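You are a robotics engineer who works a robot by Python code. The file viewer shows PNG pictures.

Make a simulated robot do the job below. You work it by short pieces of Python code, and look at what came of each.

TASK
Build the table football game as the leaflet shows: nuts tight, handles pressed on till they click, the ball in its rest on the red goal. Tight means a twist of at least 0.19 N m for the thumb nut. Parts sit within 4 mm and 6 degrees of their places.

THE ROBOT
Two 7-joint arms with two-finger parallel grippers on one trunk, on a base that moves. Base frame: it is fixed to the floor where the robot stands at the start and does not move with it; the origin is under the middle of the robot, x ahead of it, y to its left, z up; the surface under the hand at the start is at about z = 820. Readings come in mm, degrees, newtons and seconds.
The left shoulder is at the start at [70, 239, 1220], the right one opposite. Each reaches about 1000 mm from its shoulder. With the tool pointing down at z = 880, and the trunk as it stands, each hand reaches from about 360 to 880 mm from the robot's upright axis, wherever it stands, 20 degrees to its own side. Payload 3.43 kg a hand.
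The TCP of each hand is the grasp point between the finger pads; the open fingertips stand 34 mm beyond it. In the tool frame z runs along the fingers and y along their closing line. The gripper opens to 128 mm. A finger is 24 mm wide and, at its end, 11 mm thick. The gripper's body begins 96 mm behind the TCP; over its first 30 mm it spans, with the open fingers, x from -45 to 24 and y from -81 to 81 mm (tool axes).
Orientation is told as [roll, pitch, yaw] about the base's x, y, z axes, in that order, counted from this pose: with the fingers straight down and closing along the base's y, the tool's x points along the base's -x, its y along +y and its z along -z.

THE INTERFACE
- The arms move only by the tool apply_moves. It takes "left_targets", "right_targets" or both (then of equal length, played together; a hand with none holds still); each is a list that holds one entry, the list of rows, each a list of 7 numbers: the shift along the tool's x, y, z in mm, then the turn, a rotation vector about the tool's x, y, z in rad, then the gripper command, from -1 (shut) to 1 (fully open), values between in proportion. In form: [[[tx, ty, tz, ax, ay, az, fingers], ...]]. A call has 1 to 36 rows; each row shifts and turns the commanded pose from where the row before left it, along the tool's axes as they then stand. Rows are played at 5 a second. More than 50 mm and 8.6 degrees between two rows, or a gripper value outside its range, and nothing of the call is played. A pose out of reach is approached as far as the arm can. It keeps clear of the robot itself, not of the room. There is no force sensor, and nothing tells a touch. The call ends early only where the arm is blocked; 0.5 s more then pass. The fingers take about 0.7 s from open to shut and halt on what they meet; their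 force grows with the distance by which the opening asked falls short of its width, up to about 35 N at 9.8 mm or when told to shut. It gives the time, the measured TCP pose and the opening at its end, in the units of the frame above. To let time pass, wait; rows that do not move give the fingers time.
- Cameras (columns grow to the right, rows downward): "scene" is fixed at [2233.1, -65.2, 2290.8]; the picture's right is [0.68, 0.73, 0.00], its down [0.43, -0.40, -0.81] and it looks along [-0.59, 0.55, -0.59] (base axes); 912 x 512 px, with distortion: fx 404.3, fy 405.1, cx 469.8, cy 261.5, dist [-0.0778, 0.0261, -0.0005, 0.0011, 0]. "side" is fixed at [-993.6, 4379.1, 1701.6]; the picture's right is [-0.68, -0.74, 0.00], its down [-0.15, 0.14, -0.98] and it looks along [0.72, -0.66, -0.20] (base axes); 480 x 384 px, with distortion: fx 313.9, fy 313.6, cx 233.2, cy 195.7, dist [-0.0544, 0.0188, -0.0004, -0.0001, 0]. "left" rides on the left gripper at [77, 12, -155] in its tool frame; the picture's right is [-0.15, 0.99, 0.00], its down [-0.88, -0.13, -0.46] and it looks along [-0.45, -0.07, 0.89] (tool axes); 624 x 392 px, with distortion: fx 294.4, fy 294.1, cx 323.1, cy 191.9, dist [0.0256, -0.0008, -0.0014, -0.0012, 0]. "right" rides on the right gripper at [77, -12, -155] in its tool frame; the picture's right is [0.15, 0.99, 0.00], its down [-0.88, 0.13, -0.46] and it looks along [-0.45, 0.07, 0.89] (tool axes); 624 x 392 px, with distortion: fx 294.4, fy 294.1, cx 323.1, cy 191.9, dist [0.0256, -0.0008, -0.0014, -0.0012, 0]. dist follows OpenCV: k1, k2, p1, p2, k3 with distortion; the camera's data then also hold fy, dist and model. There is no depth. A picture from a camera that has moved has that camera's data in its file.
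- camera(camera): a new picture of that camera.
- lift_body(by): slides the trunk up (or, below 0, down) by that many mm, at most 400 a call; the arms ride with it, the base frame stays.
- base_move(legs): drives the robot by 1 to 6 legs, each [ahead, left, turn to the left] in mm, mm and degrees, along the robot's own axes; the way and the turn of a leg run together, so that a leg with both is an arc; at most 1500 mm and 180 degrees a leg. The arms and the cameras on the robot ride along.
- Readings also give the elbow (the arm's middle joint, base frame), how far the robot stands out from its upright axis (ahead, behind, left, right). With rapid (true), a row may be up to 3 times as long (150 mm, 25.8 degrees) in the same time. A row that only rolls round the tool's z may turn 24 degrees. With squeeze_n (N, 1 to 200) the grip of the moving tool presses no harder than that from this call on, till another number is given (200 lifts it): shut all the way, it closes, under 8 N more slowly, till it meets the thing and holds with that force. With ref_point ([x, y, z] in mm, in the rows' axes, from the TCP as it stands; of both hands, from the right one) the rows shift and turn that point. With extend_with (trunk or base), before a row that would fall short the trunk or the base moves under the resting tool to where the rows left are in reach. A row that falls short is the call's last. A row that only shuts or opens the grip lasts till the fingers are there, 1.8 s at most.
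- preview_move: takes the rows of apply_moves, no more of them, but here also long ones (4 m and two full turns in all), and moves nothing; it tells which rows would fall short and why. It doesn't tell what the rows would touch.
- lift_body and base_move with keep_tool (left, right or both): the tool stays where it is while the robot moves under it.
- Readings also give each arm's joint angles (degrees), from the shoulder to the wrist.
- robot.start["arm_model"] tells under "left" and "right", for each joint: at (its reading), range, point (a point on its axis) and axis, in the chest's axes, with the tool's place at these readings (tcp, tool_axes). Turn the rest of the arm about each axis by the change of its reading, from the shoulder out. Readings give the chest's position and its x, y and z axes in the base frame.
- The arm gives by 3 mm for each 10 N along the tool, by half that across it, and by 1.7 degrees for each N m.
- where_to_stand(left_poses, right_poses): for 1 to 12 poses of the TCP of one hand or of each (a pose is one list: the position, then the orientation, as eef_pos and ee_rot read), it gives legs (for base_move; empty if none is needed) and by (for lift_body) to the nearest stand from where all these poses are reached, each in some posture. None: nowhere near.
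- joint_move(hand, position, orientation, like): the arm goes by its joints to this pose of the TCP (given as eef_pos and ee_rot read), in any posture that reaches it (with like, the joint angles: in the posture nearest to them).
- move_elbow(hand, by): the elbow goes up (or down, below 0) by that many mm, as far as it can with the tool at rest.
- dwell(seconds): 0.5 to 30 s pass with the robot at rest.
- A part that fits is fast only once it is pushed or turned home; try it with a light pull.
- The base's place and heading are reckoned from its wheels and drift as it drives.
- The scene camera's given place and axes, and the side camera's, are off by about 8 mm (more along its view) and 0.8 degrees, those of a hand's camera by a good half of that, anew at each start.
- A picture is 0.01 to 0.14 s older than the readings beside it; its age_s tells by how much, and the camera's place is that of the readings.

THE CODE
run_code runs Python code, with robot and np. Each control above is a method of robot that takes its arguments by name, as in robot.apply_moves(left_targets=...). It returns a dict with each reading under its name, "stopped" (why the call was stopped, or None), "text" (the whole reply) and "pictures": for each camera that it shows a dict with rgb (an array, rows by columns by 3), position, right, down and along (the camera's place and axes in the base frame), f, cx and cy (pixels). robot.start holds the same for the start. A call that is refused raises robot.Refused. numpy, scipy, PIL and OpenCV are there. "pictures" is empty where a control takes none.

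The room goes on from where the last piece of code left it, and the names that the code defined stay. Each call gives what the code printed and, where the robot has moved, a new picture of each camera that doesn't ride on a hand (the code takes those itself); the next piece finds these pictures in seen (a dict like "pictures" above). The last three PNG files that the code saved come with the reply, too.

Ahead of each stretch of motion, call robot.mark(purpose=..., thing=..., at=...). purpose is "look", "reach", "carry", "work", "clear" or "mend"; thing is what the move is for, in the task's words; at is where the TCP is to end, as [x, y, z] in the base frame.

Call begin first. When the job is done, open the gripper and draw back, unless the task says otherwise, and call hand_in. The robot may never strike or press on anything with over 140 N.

Request:
begin()

```text
The code runs in /workdir/runs/start0.
time_s: 0.0
left_eef_pos: [456.9, 578.3, 1140.4]
left_ee_rot: [0.1, 0.0, 0.0]
left_grip_width: 128.4
left_joint angles: [-6.7, 110.5, 11.3, 102.7, 110.6, -89.3, 15.9]
left_elbow: [121.3, 641.0, 1370.3]
right_eef_pos: [440.8, -26.4, 1138.9]
right_ee_rot: [-0.1, 0.0, -0.1]
right_grip_width: 128.1
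right_joint angles: [93.5, 17.8, -67.1, 119.1, 105.1, -109.1, 104.5]
right_elbow: [486.3, -338.4, 1259.8]
trunk travel left (down, up): [-700.0, 240.0]
robot x, y, heading: [-1.5, 0.9, -0.1]
stands out: [560.0, 299.0, 719.0, 414.0]
chest position: [4.1, 1.8, 1219.9]
chest axes: [[1.0, 0.0, -0.0033], [0.0, 1.0, -0.0019], [0.0033, 0.0019, 1.0]]
at 0 s; pictures: scene, side
```

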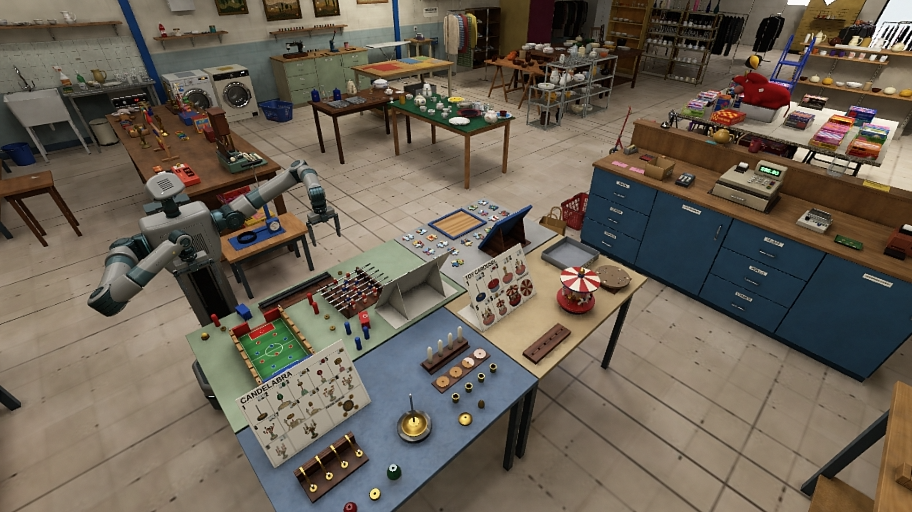

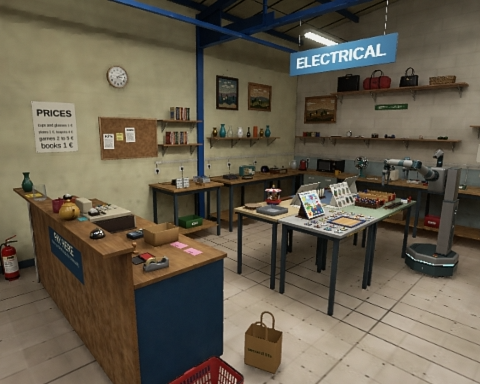

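```python
from PIL import Image
import json, cv2
def save(p,name,scale=1,crop=None):
    im=Image.fromarray(p['rgb'].astype(np.uint8))
    if crop: im=im.crop(crop)
    if scale!=1: im=im.resize((int(im.width*scale),int(im.height*scale)),Image.LANCZOS)
    im.save(name)
print(robot.start.keys())
print(robot.start['arm_model'])
L=robot.camera(camera='left'); R=robot.camera(camera='right')
print(L['text'])
pl=L['pictures']['left']; pr=R['pictures']['right']
print({k:v for k,v in pl.items() if k!='rgb'})
save(pl,'l.png',2); save(pr,'r.png',2)
sc=robot.start['pictures']['scene']
print({k:v for k,v in sc.items() if k!='rgb'})
save(sc,'s.png',5,(170,220,480,430))
```

```text
dict_keys(['stopped', 'text', 'time_s', 'left_eef_pos', 'left_ee_rot', 'left_grip_width', 'left_joint angles', 'left_elbow', 'right_eef_pos', 'right_ee_rot', 'right_grip_width', 'right_joint angles', 'right_elbow', 'trunk travel left (down, up)', 'robot x, y, heading', 'stands out', 'chest position', 'chest axes', 'pictures', 'arm_model'])
{'left': {'at': [-6.71, 110.49, 11.3, 102.67, 110.63, -89.28, 15.85], 'range': [[-66.0, 170.0], [-23.0, 147.0], [-147.0, 147.0], [2.0, 144.0], [-164.0, 164.0], [-115.0, 115.0], [-172.0, 172.0]], 'point': [[66.0, 161.0, 0.9], [66.0, 237.2, 1.0], [71.1, 357.5, 45.9], [115.5, 636.0, 153.0], [227.5, 636.0, 163.8], [447.8, 573.6, 162.1], [448.1, 573.8, 107.1]], 'axis': [[0.0, -1.0, -0.0019], [0.9935, 0.0002, -0.1136], [-0.0398, -0.9361, -0.3494], [0.0902, 0.3449, -0.9343], [-0.9622, 0.2723, 0.0076], [-0.2724, -0.9622, -0.0045], [-0.006, -0.0029, 1.0]], 'slides': [False, False, False, False, False, False, False], 'tcp': [449.2, 574.3, -73.9], 'tool_axes': [[-1.0, -0.0008, -0.006], [-0.0008, 1.0, 0.0029], [0.006, 0.0029, -1.0]]}, 'right': {'at': [93.53, 17.81, -67.05, 119.07,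 105.09, -109.07, 104.47], 'range': [[-66.0, 170.0], [-23.0, 147.0], [-147.0, 147.0], [2.0, 144.0], [-164.0, 164.0], [-115.0, 115.0], [-172.0, 172.0]], 'point': [[66.0, -165.5, 0.3], [66.0, -241.7, 0.1], [188.1, -281.0, 8.0], [481.4, -344.1, 39.7], [486.9, -240.5, 83.2], [432.3, -31.2, 158.2], [432.7, -31.1, 103.2]], 'axis': [[0.0, -1.0, -0.0019], [0.0649, 0.0018, -0.9979], [0.9501, -0.3059, 0.0612], [-0.1787, -0.3729, 0.9105], [-0.2382, 0.9143, 0.3277], [0.9682, 0.2499, 0.0064], [0.0059, 0.0027, -1.0]], 'slides': [False, False, False, False, False, False, False], 'tcp': [433.7, -30.6, -77.8], 'tool_axes': [[-1.0, -0.0001, -0.0059], [-0.0001, 1.0, 0.0027], [0.0059, 0.0027, -1.0]]}}
taken
{'position': array([ 380. ,  588.8, 1296.6]), 'right': array([ 0.1463,  0.9892, -0.0012]), 'down': array([ 0.8806, -0.1297,  0.4557]), 'along': array([ 0.4506, -0.0677, -0.8901]), 'f': 294.4, 'cx': 323.1, 'cy': 191.9, 'fy': 294.1, 'dist': array([ 0.0256, -0.0008, -0.0014, -0.0012,  0.    ]), 'model': 'radial', 'age_s': 0.039}
{'position': array([2233.1,  -65.2, 2290.8]), 'right': array([0.6785, 0.7346, 0.    ]), 'down': array([ 0.4333, -0.4002, -0.8075]), 'along': array([-0.5932,  0.5479, -0.5898]), 'f': 404.3, 'cx': 469.8, 'cy': 261.5, 'fy': 405.1, 'dist': array([-0.0778,  0.0261, -0.0005,  0.0011,  0.    ]), 'model': 'radial', 'age_s': 0.035}
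at 0 s; pictures: l.png, r.png, s.png
```

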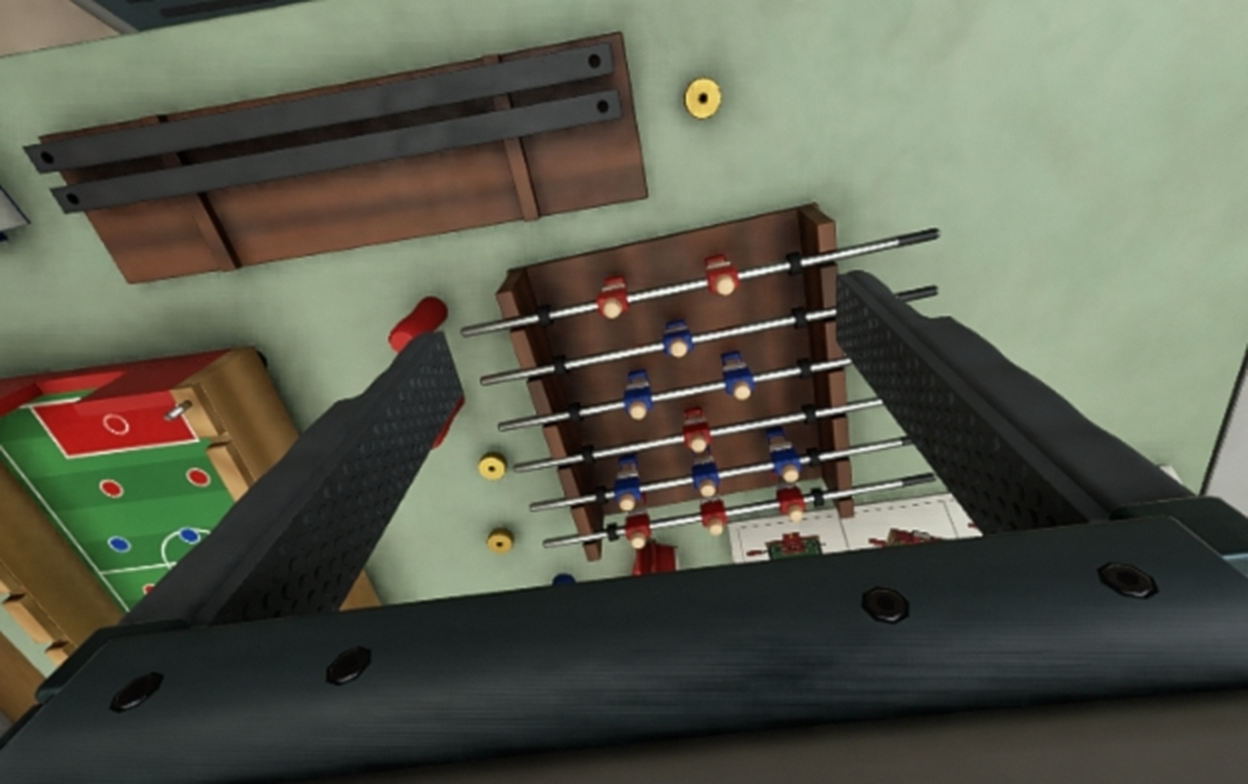

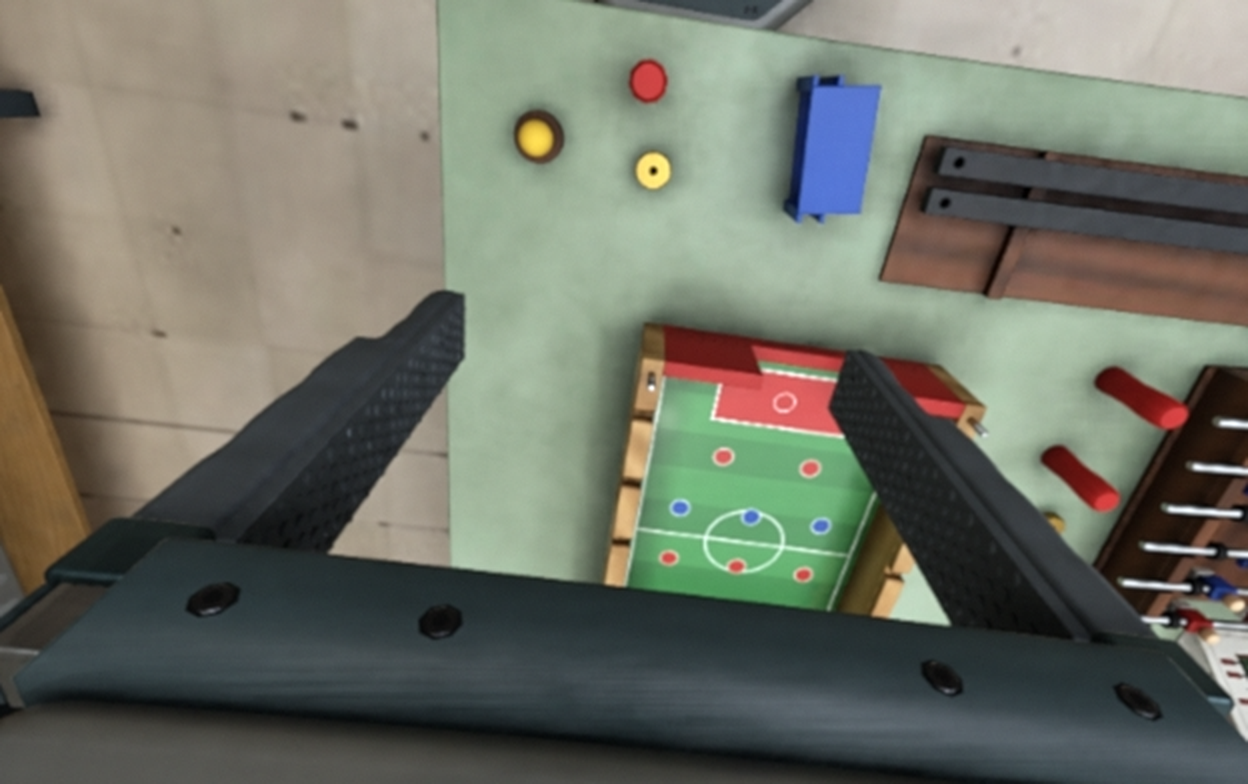

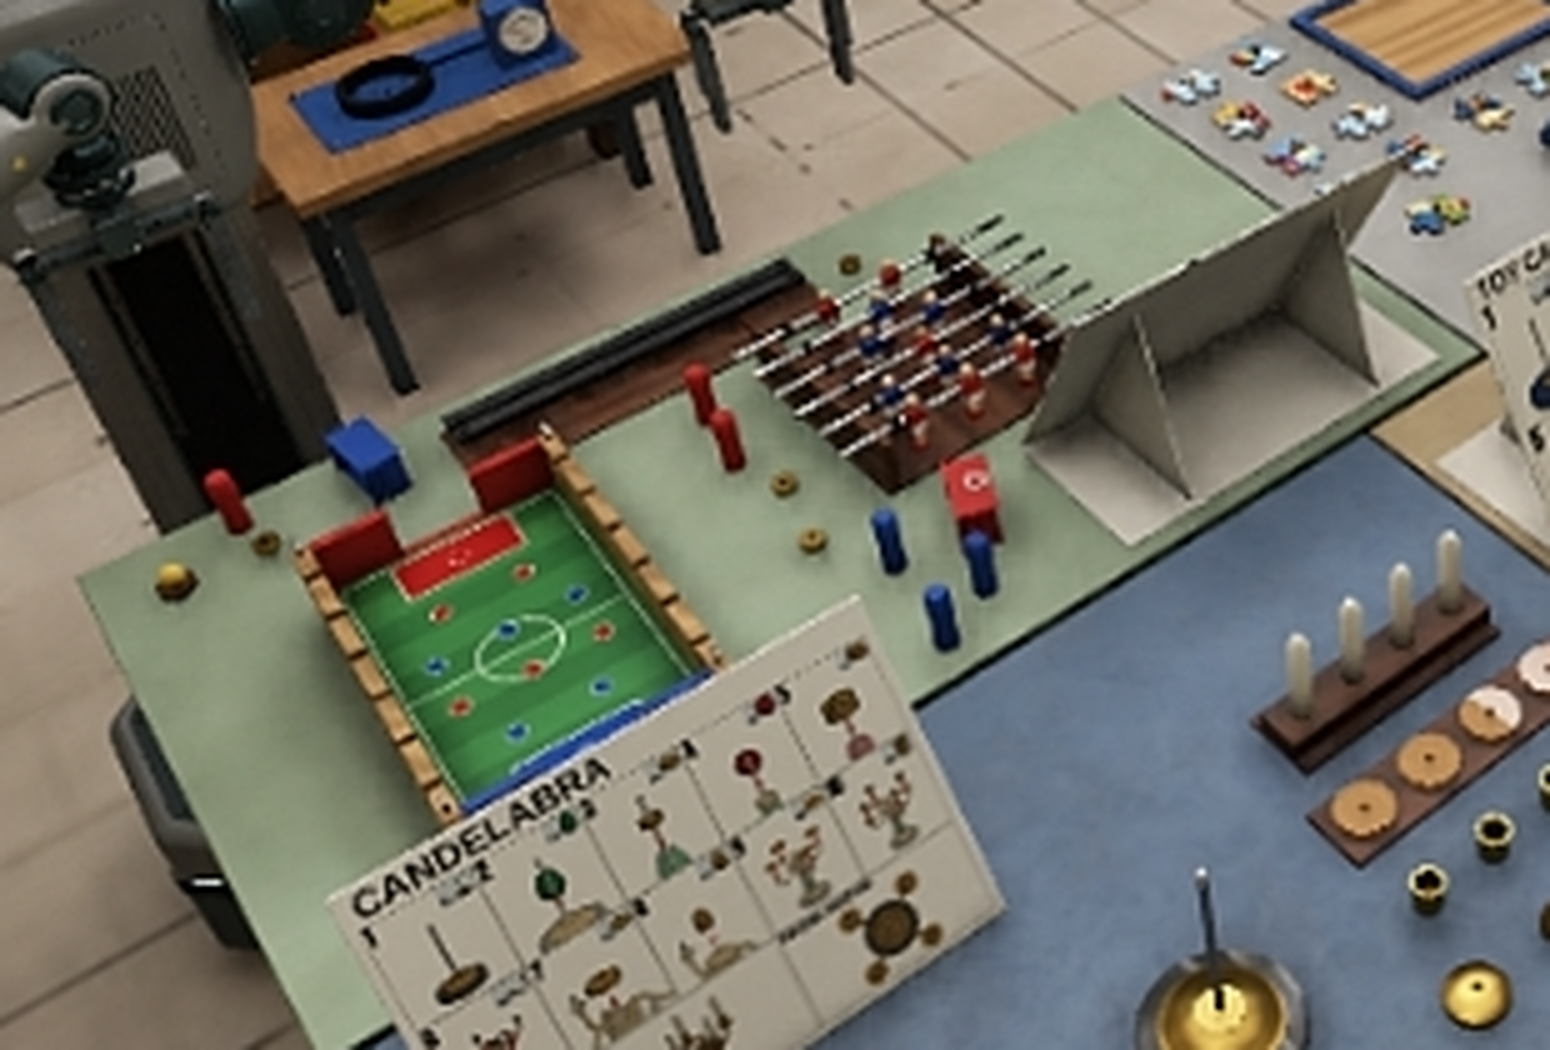

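```python
from scipy.spatial.transform import Rotation as Rot, Slerp
np.set_printoptions(precision=1,suppress=True,linewidth=150)
def K(p): return np.array([[p['f'],0,p['cx']],[0,p.get('fy',p['f']),p['cy']],[0,0,1.]])
def camR(p):
    M=np.array([p['right'],p['down'],p['along']]).T
    u,s,vt=np.linalg.svd(M); return u@vt
def ray(p,uv):
    n=cv2.undistortPoints(np.array(uv,float).reshape(-1,1,2),K(p),np.array(p['dist'],float)).reshape(-1,2)
    d=np.c_[n,np.ones(len(n))]@camR(p).T
    d/=np.linalg.norm(d,axis=1,keepdims=True)
    return d if np.ndim(uv)>1 else d[0]
def onz(p,uv,z):
    d=ray(p,uv); o=np.array(p['position'])
    if d.ndim==1: return o+d*(z-o[2])/d[2]
    return o+d*((z-o[2])/d[:,2])[:,None]
def proj(p,X):
    X=np.array(X,float); one=X.ndim==1
    Xc=(X.reshape(-1,3)-p['position'])@camR(p)
    uv,_=cv2.projectPoints(Xc,np.zeros(3),np.zeros(3),K(p),np.array(p['dist'],float))
    uv=uv.reshape(-1,2); return uv[0] if one else uv
def tri(obs):
    A=np.zeros((3,3)); b=np.zeros(3)
    for p,uv in obs:
        d=ray(p,uv); M=np.eye(3)-np.outer(d,d); A+=M; b+=M@p['position']
    X=np.linalg.solve(A,b)
    return X,[np.linalg.norm(np.cross(X-p['position'],ray(p,uv))) for p,uv in obs]
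def S5(u,v): return (170+(u+.5)/5-.5,220+(v+.5)/5-.5)
def H2(u,v): return ((u+.5)/2-.5,(v+.5)/2-.5)
for n,uv in dict(tab_near_right=(78,578),tab_near_left=(1118,97),tab_far_left=(1483,355),leaf_base1=(1027,455),leaf_b2=(1133,545),leaf_b3=(1440,357),nut1=(265,543),nut2=(849,264),nut3=(784,484),nut4=(812,541),ballcup=(176,585),bh1=(890,568),bh2=(986,592),bh3=(946,643),rh1=(237,527),rh2=(733,465),rh3=(707,420),redgoal=(978,530),bluegoal=(375,480)).items():
    print(n,onz(sc,S5(*uv),820))
print(tri([(pl,H2(703,98)),(sc,S5(849,264))]))
print(tri([(pr,H2(653,170)),(sc,S5(265,543))]))
print(tri([(pl,H2(594,61))]+[(sc,S5(783,268))]))
print(tri([(pl,H2(47,158)),(pr,H2(959,162))]))
print(tri([(pl,H2(71,199)),(pr,H2(944,203))]))
print(tri([(pl,H2(117,424)),(pr,H2(785,402))]))
print(tri([(pl,H2(197,478)),(pr,H2(810,468))]))
print(tri([(pl,H2(111,488)),(pr,H2(723,456))]))
print(tri([(pl,H2(129,283)),(pr,H2(881,279))]))
print('leaf',onz(pl,H2(730,523),835),onz(pl,H2(955,495),835))
```

```text
tab_near_right [ 237.1 -195.4  820. ]
tab_near_left [ 218.3 1097.   820. ]
tab_far_left [ 943.4 1098.5  820. ]
leaf_base1 [736.4 630.8 820. ]
leaf_b2 [922.8 639.  820. ]
leaf_b3 [ 913.2 1060.7  820. ]
nut1 [316.3 -31.9 820. ]
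nut2 [304.4 651.  820. ]
nut3 [601.2 415.9 820. ]
nut4 [697.4 398.5 820. ]
ballcup [ 316.8 -120.2  820. ]
bh1 [784.9 439.4 820. ]
bh2 [878.2 494.2 820. ]
bh3 [909.9 430.3 820. ]
rh1 [271.4 -47.4 820. ]
rh2 [537.4 388.5 820. ]
rh3 [451.1 399.2 820. ]
redgoal [798.3 533.3 820. ]
bluegoal [298.1  88.  820. ]
(array([393.9, 619.8, 888. ]), [np.float64(1.898426690579295), np.float64(1.8984266905794387)])
(array([412.4, -29.9, 893.9]), [np.float64(3.60476599369185), np.float64(3.60476599369184)])
(array([364.3, 556.1, 898.6]), [np.float64(3.3988246720005826), np.float64(3.3988246720006186)])
(array([376.3, 180.6, 863. ]), [np.float64(4.937575288906741), np.float64(4.937575288906666)])
(array([403.2, 180.5, 863.6]), [np.float64(5.141941460644192), np.float64(5.141941460644312)])
(array([575.8, 110.2, 864.4]), [np.float64(3.6427132935636344), np.float64(3.642713293563628)])
(array([636.9, 148.3, 865.1]), [np.float64(3.28417436943485), np.float64(3.2841743694346355)])
(array([635.8,  70.3, 865.4]), [np.float64(3.2295398799654422), np.float64(3.229539879965501)])
(array([468.2, 164.8, 841.2]), [np.float64(4.5184309039254344), np.float64(4.518430903925452)])
leaf [780.3 613.3 835. ] [776.6 831.4 835. ]
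at 0 s; pictures: none, as the robot has not moved
```

```python
from scipy.optimize import least_squares
R0=np.diag([-1.,1,-1])
def rpy2R(r): return Rot.from_euler('xyz',r,degrees=True).as_matrix()@R0
def R2rpy(Rm): return Rot.from_matrix(Rm@R0).as_euler('xyz',degrees=True)
pts=[(onz(pl,H2(703,98),832),S5(849,264)),(onz(pr,H2(653,170),832),S5(265,543)),(onz(pl,H2(491,467),832),S5(784,484)),(onz(pl,H2(500,542),832),S5(812,541)),
 (np.array([575.8,110.2,864.4]),S5(460,557)),(np.array([636.9,148.3,865.1]),S5(525,572)),(np.array([635.8,70.3,865.4]),S5(441,613)),(onz(pr,H2(534,138),845),S5(175,575))]
def adj(p,x):
    q=dict(p); Rm=Rot.from_rotvec(x[:3]).as_matrix()@camR(p)
    q['right'],q['down'],q['along']=Rm.T; q['position']=np.array(p['position'])+x[3:6]; return q
f=lambda x: np.r_[np.concatenate([proj(adj(sc,x),X)-uv for X,uv in pts]),x[:3]/0.014,x[3:]/8]
s=least_squares(f,np.zeros(6)); print(np.degrees(s.x[:3]),s.x[3:],s.fun)
for X,uv in pts: print(X)
sc2=adj(sc,s.x); SCX=s.x
for n,uv in dict(tab_near_right=(78,578),tab_near_left=(1118,97),tab_far_left=(1483,355),leaf_base1=(1027,455),leaf_b2=(1133,545),leaf_b3=(1440,357),bh1=(890,568),bh2=(986,592),bh3=(946,643),rh1=(237,527),rh2=(733,465),rh3=(707,420),redgoal=(978,530),bluegoal=(375,480)).items():
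    print(n,onz(sc2,S5(*uv),820))
for z in (1000,1040,1080): print(z,onz(sc2,S5(1068,330),z),onz(sc2,S5(1405,150),z))
save(sc,'s.png',8,(360,240,480,340))
save(robot.start['pictures']['side'],'side.png',5,(260,150,480,300))
```

```text
[-0.3 -1.  -0.4] [-6.8 -0.9 -5.2] [-0.3  0.1  2.4  1.7 -0.8  1.4 -0.5  1.4 -0.5 -1.7 -1.1 -1.7 -0.4 -1.9  0.9  1.  -0.4 -1.2 -0.5 -0.8 -0.1 -0.7]
[396.5 626.1 832. ]
[420.  -24.6 832. ]
[681.4 393.7 832. ]
[773.1 378.3 832. ]
[575.8 110.2 864.4]
[636.9 148.3 865.1]
[635.8  70.3 865.4]
[ 410.1 -110.6  845. ]
tab_near_right [ 306.8 -188.6  820. ]
tab_near_left [ 306.6 1064.4  820. ]
tab_far_left [ 998.8 1070.8  820. ]
leaf_base1 [794.4 614.8 820. ]
leaf_b2 [973.9 623.  820. ]
leaf_b3 [ 969.3 1033.9  820. ]
bh1 [838.8 428.1 820. ]
bh2 [929.2 481.6 820. ]
bh3 [959.  419.1 820. ]
rh1 [341.4 -44.7 820. ]
rh2 [600.9 378.7 820. ]
rh3 [518.6 389.2 820. ]
redgoal [852.8 519.8 820. ]
bluegoal [368.6  86.9 820. ]
1000 [ 848.   656.5 1000. ] [ 842.  1098.6 1000. ]
1040 [ 890.9  634.  1040. ] [ 885.1 1062.3 1040. ]
1080 [ 933.8  611.6 1080. ] [ 928.2 1026.1 1080. ]
at 0 s; pictures: s.png, side.png
```

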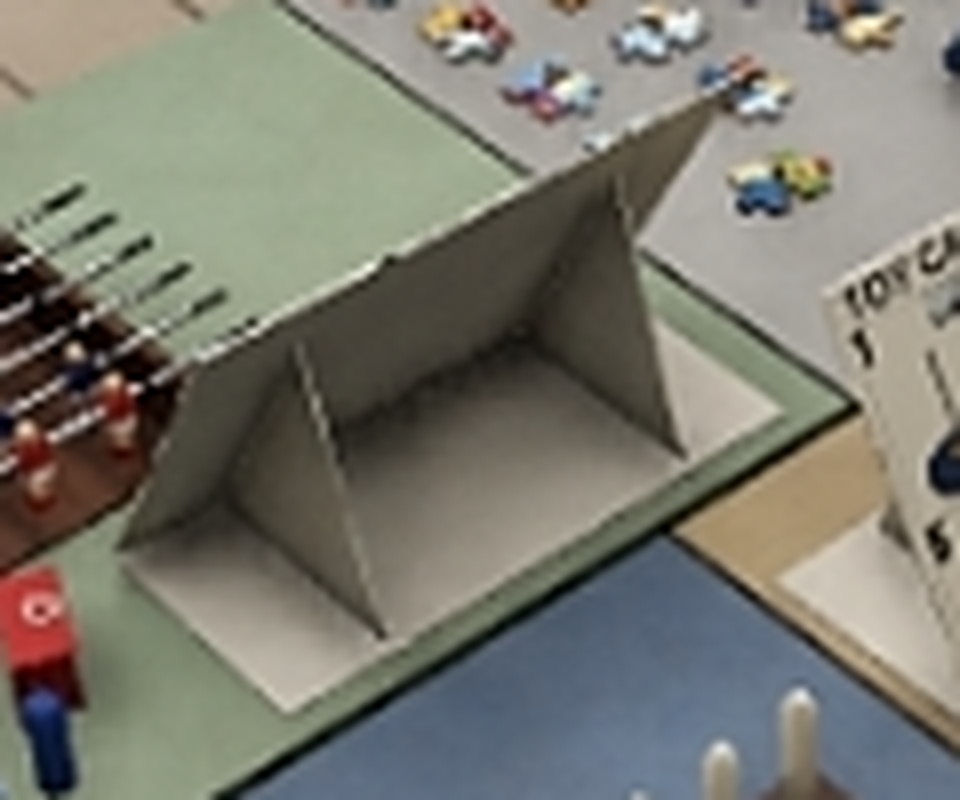

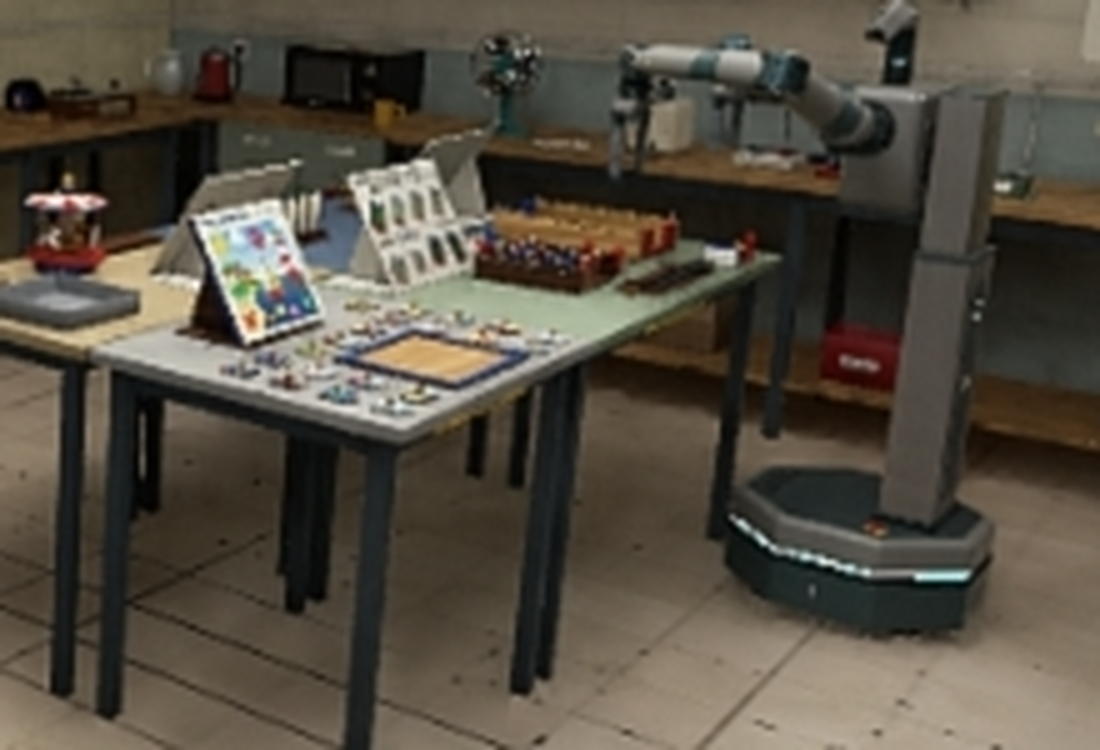

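```python
ST={}   # last readings
CMD={}  # tracked commanded pose
def upd(r):
    ST.update({k:v for k,v in r.items() if k not in('pictures','text')}); return r
upd(robot.start)
def meas(h): return np.array(ST[h+'_eef_pos'],float), rpy2R(ST[h+'_ee_rot'])
def sync(h,g=None):
    p,Rm=meas(h); CMD[h]=[p,Rm,CMD[h][2] if g is None else g]
sync('left',1.0); sync('right',1.0)
def G(w): return float(np.clip(w/64.-1,-1,1))
def asR(r):
    r=np.array(r,float); return r if r.shape==(3,3) else rpy2R(r)
def plan(start,wps,v=40,w=7.0,blend=0,ease=True,nmin=1):
    """wps: (pos,rot or None,grip or None). dense path, corners rounded by `blend` mm, eased in time"""
    P=[start[0]];Rs=[start[1]];Gs=[start[2]]
    for wp in wps:
        P.append(np.array(wp[0],float) if wp[0] is not None else P[-1])
        Rs.append(asR(wp[1]) if len(wp)>1 and wp[1] is not None else Rs[-1])
        Gs.append(wp[2] if len(wp)>2 and wp[2] is not None else Gs[-1])
    T=[0]
    for i in range(1,len(P)):
        vv=wps[i-1][3] if len(wps[i-1])>3 and wps[i-1][3] else v
        a=np.degrees(Rot.from_matrix(Rs[i-1].T@Rs[i]).magnitude())
        T.append(T[-1]+max(np.linalg.norm(P[i]-P[i-1])/vv,a/w,abs(Gs[i]-Gs[i-1])/0.6,1e-3))
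    T=np.array(T); P=np.array(P); sl=Slerp(T,Rot.from_matrix(Rs))
    def pos(t):
        p=np.array([np.interp(t,T,P[:,k]) for k in range(3)])
        for i in range(1,len(P)-1):
            v0=(P[i]-P[i-1])/(T[i]-T[i-1]); v1=(P[i+1]-P[i])/(T[i+1]-T[i])
            sp=max(np.linalg.norm(v0),np.linalg.norm(v1),1e-6)
            d=min(blend/sp,(T[i]-T[i-1])/2,(T[i+1]-T[i])/2)
            if d>1e-6 and abs(t-T[i])<d: p=p+(v1-v0)*(d-abs(t-T[i]))**2/(4*d)
        return p
    tot=T[-1]; ramp=min(1.5,tot/2) if ease else 0
    n=max(nmin,int(np.ceil(tot+ramp-1e-6))); out=[]
    for k in range(1,n+1):
        u=k/n*(tot+ramp)
        if ramp>0:
            t=u*u/(2*ramp) if u<ramp else (tot-(tot+ramp-u)**2/(2*ramp) if u>tot else u-ramp/2)
        else: t=u
        t=min(max(t,0),tot)
        out.append([pos(t),sl(t).as_matrix(),float(np.interp(t,T,Gs))])
    return out
def torows(start,poses):
    rows=[];p,Rm=start[0],start[1]
    for q,Q,g in poses:
        rows.append([*map(float,Rm.T@(q-p)),*map(float,Rot.from_matrix(Rm.T@Q).as_rotvec()),float(g)]); p,Rm=q,Q
    return rows
def report(hs=('left','right')):
    for h in hs:
        p,Rm=meas(h)
        print(h,'pos',p,'rot',np.array(ST[h+'_ee_rot']),'w',ST[h+'_grip_width'],'| meas-cmd',p-CMD[h][0],np.degrees(Rot.from_matrix(Rm@CMD[h][1].T).as_rotvec()),'J',np.array(ST[h+'_joint angles']).round(0))
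    print('t',ST['time_s'],'stopped',ST['stopped'],'chest',ST['chest position'])
def play(poses,quiet=False,**kw):
    n=max(len(v) for v in poses.values())
    for h in poses: poses[h]=poses[h]+[poses[h][-1]]*(n-len(poses[h]))
    for i in range(0,n,36):
        a={h+'_targets':[torows(CMD[h],poses[h][i:i+36])] for h in poses}
        r=upd(robot.apply_moves(**a,**kw))
        for h in poses: CMD[h]=list(poses[h][i:i+36][-1])
        if r['stopped']:
            print('STOPPED',r['text'])
            break
    if not quiet: report(poses.keys())
    return r
def move(h,wps,v=40,w=7.0,blend=0,ease=True,nmin=1,**kw):
    return play({h:plan(CMD[h],wps,v,w,blend,ease,nmin)},**kw)
def prev(h,wps,start=None):
    ps=[];cur=list(CMD[h])
    for wp in wps:
        cur=[np.array(wp[0],float) if wp[0] is not None else cur[0],asR(wp[1]) if len(wp)>1 and wp[1] is not None else cur[1],cur[2]]; ps.append(cur)
    r=robot.preview_move(**{h+'_targets':[torows(CMD[h],ps)]}); print(r['text']); return r
PICS={}
def snap(h,name,scale=2,rot=True):
    r=robot.camera(camera=h); p=r['pictures'][h]
    if h in('left','right'): p['tcp']=meas(h); p['hand']=h; p['w']=ST[h+'_grip_width']
    PICS[name]=p
    save(p,name+'.png',scale); return p
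for p,h,n in((pl,'left','L0'),(pr,'right','R0')): p['tcp']=meas(h); p['hand']=h; PICS[n]=p
Rl=rpy2R([0,-41,4]); tcp=np.array([560,815,1130])-Rl@np.array([77,12,-155]); print(tcp)
r=prev('left',[(tcp,Rl)])
```

```text
[ 720.2  814.2 1063.5]
every row is in reach
at 0 s; pictures: scene, side
```

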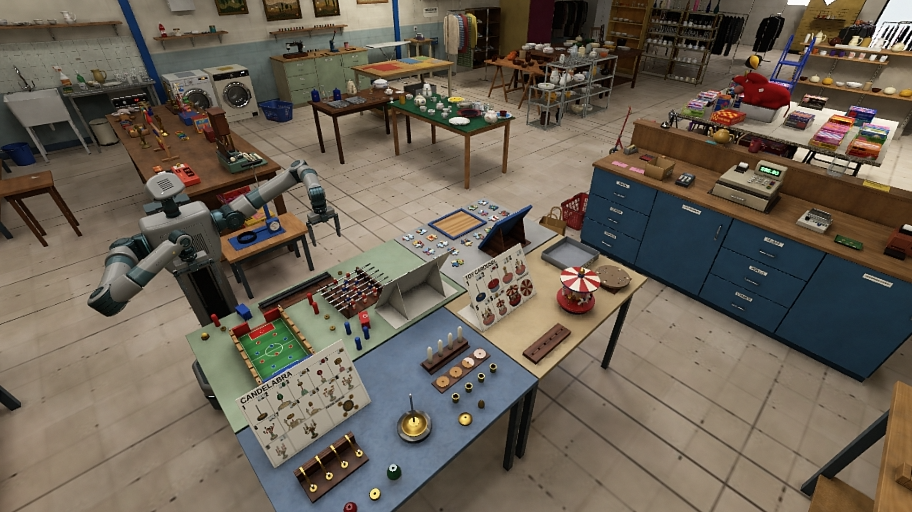

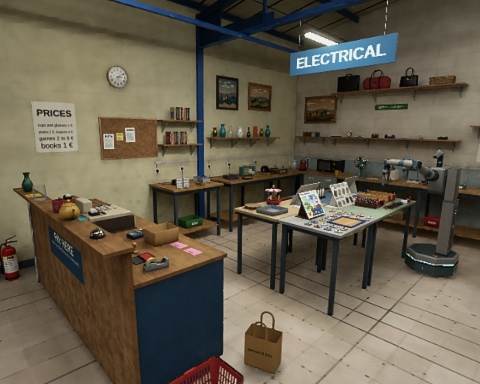

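```python
robot.mark(purpose='look',thing='leaflet',at=tcp.tolist())
p0=CMD['left'][0].copy()
move('left',[(p0+0.6*(tcp-p0),[0,-24.6,2.4])])
snap('left','L1')
move('left',[(tcp,Rl)])
p=snap('left','L2')
Image.fromarray(p['rgb'][::-1,::-1]).resize((1872,1176),Image.LANCZOS).save('L2r.png')
```

```text
left pos [ 613.6  719.7 1094.1] rot [  0.  -24.4   2.6] w 128.4 | meas-cmd [-1.3 -0.1 -0.2] [-0.   0.2  0.2] J [-33. 110.  23.  74. 112. -59.  -6.]
t 2.8 stopped None chest [4.4, 2.1, 1219.9]
left pos [ 719.1  812.3 1063.2] rot [ -0.2 -40.9   4.3] w 128.4 | meas-cmd [-1.1 -1.9 -0.3] [-0.2  0.1  0.2] J [-65. 120.  34.  39. 150. -44. -40.]
t 5.3 stopped None chest [3.7, 2.4, 1221.0]
at 5 s; pictures: scene, side, L1.png, L2.png, L2r.png
```

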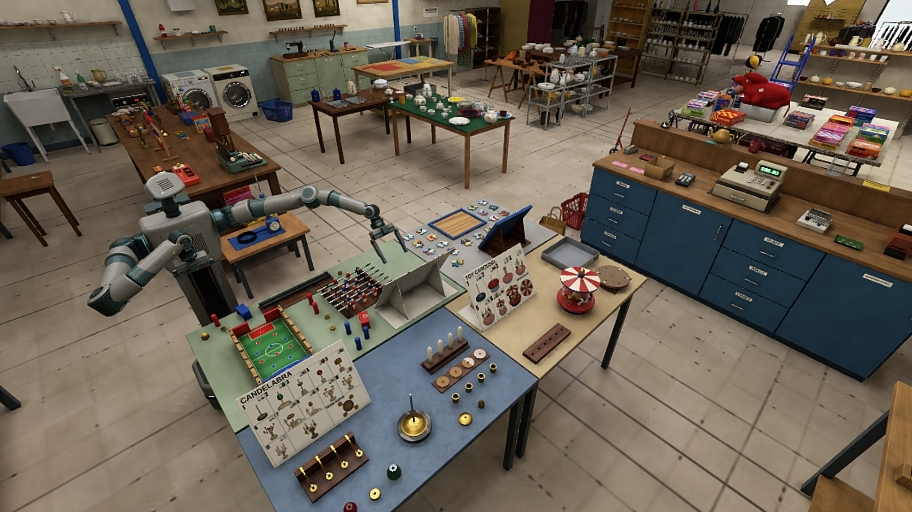

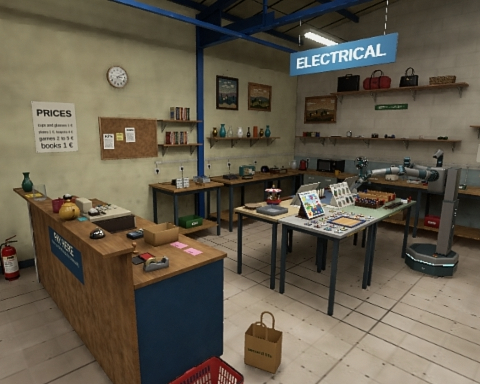

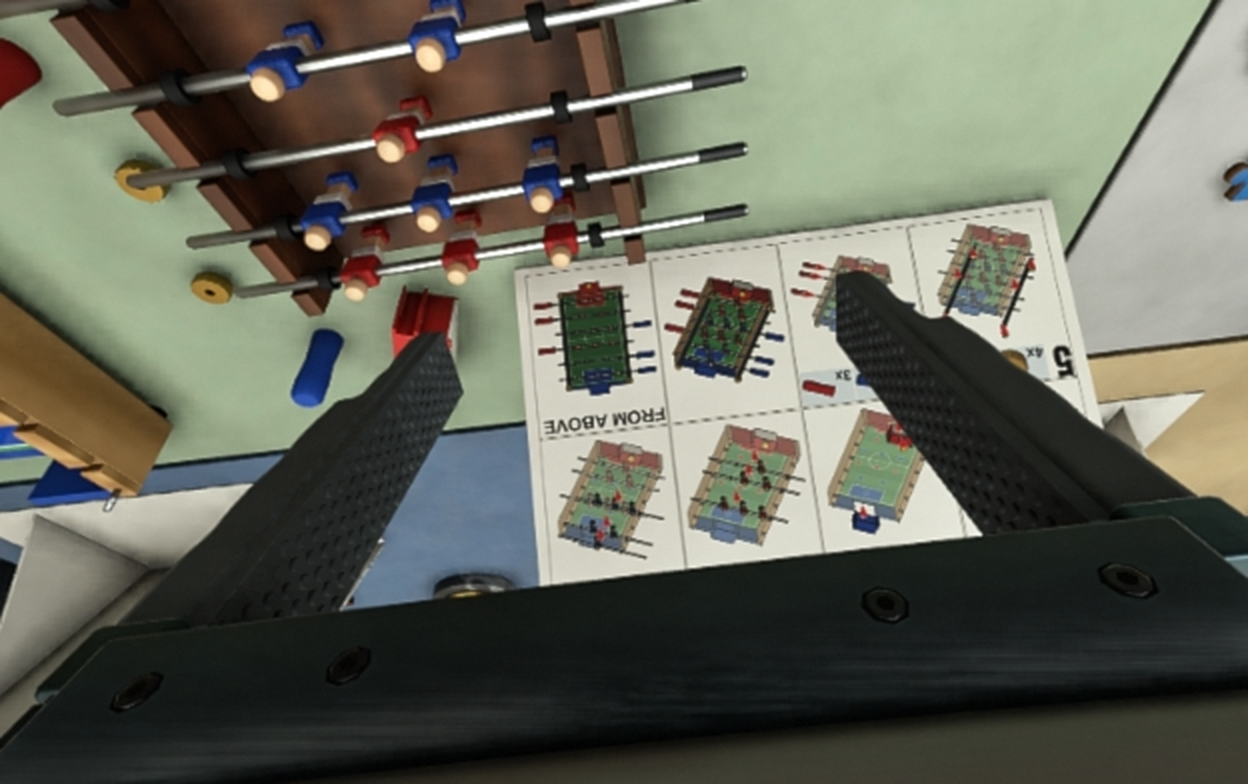

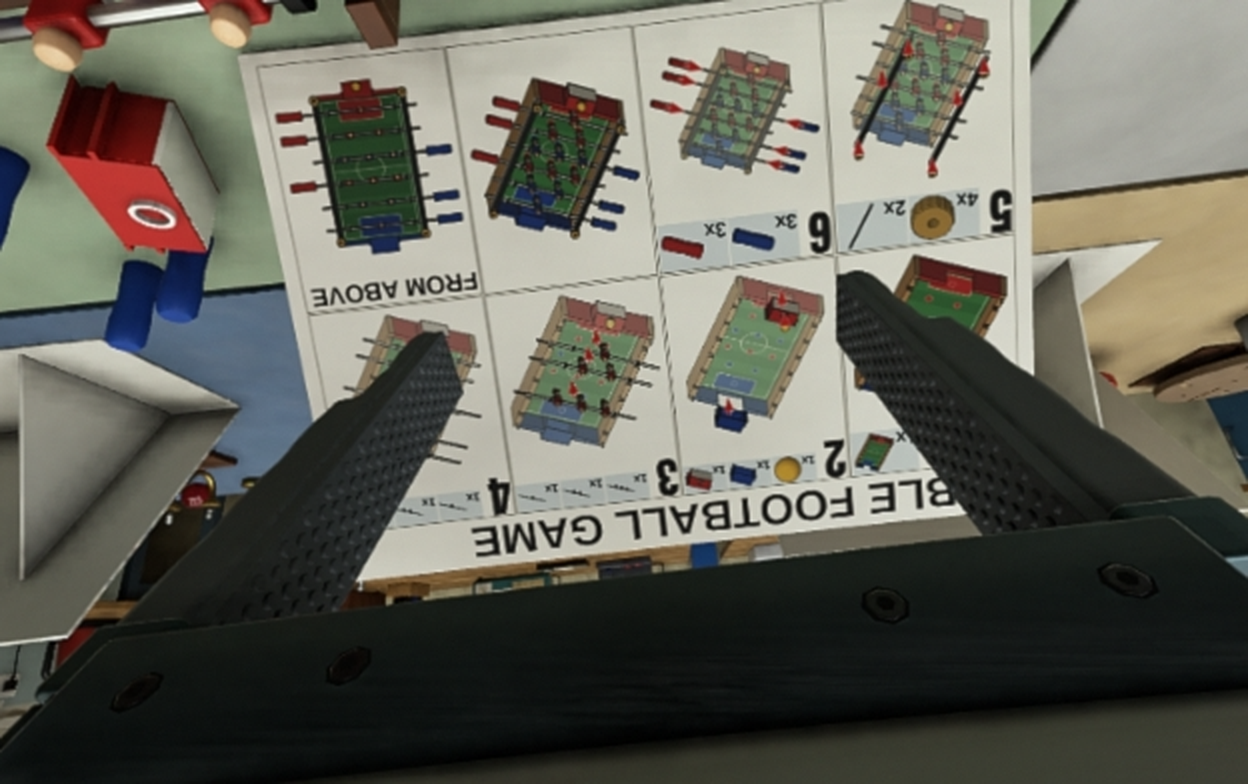

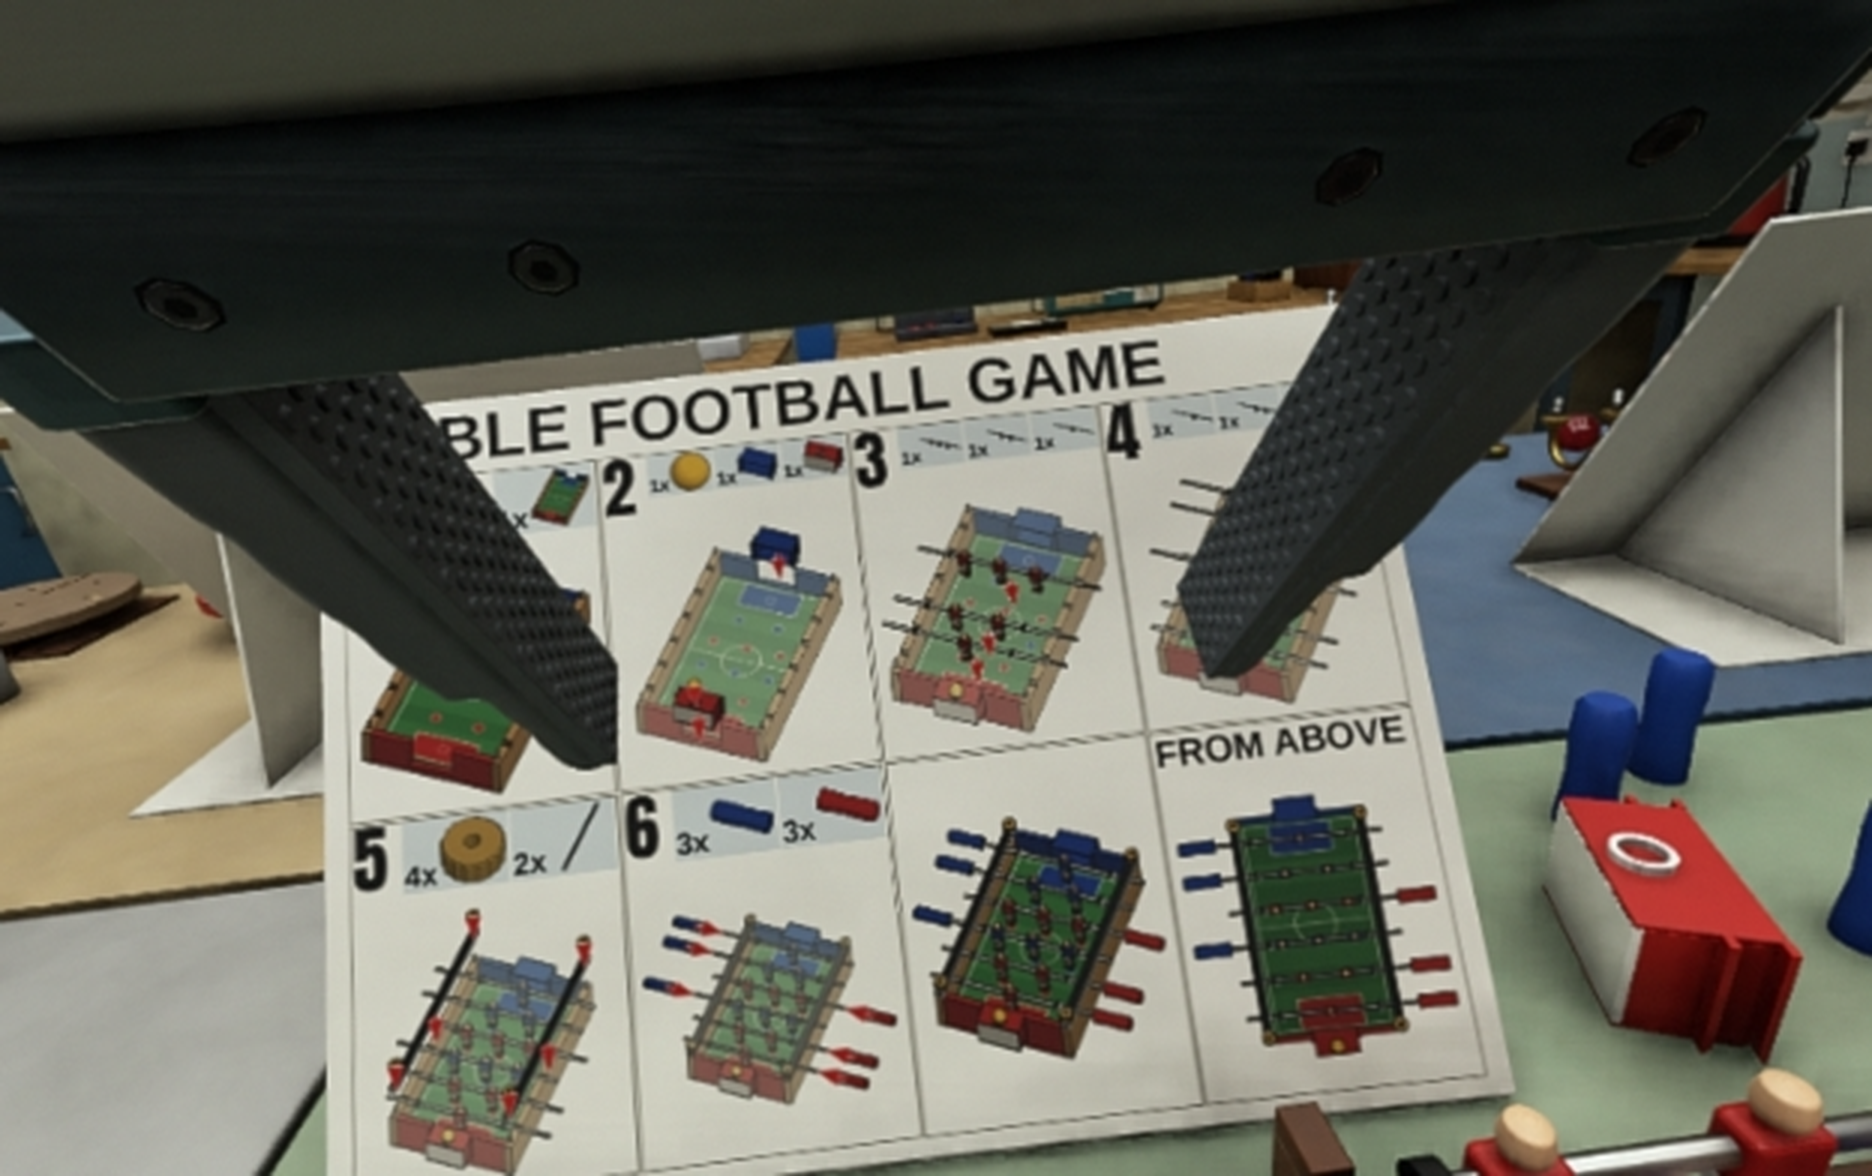

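```python
im=Image.fromarray(PICS['L2']['rgb'][::-1,::-1])
im.crop((295,235,510,375)).resize((1720,1120),Image.BICUBIC).save('a.png')
im.crop((195,130,395,265)).resize((1600,1080),Image.BICUBIC).save('b.png')
im1=Image.fromarray(PICS['L1']['rgb'][::-1,::-1])
A=im1.crop((260,100,360,190)).resize((1000,900),Image.BICUBIC); B=im.crop((110,265,310,392)).resize((1400,889),Image.BICUBIC)
C=Image.new('RGB',(2400,900)); C.paste(A,(0,0)); C.paste(B,(1000,0)); C.save('c.png')
```

```text
at 5 s; pictures: a.png, b.png
```

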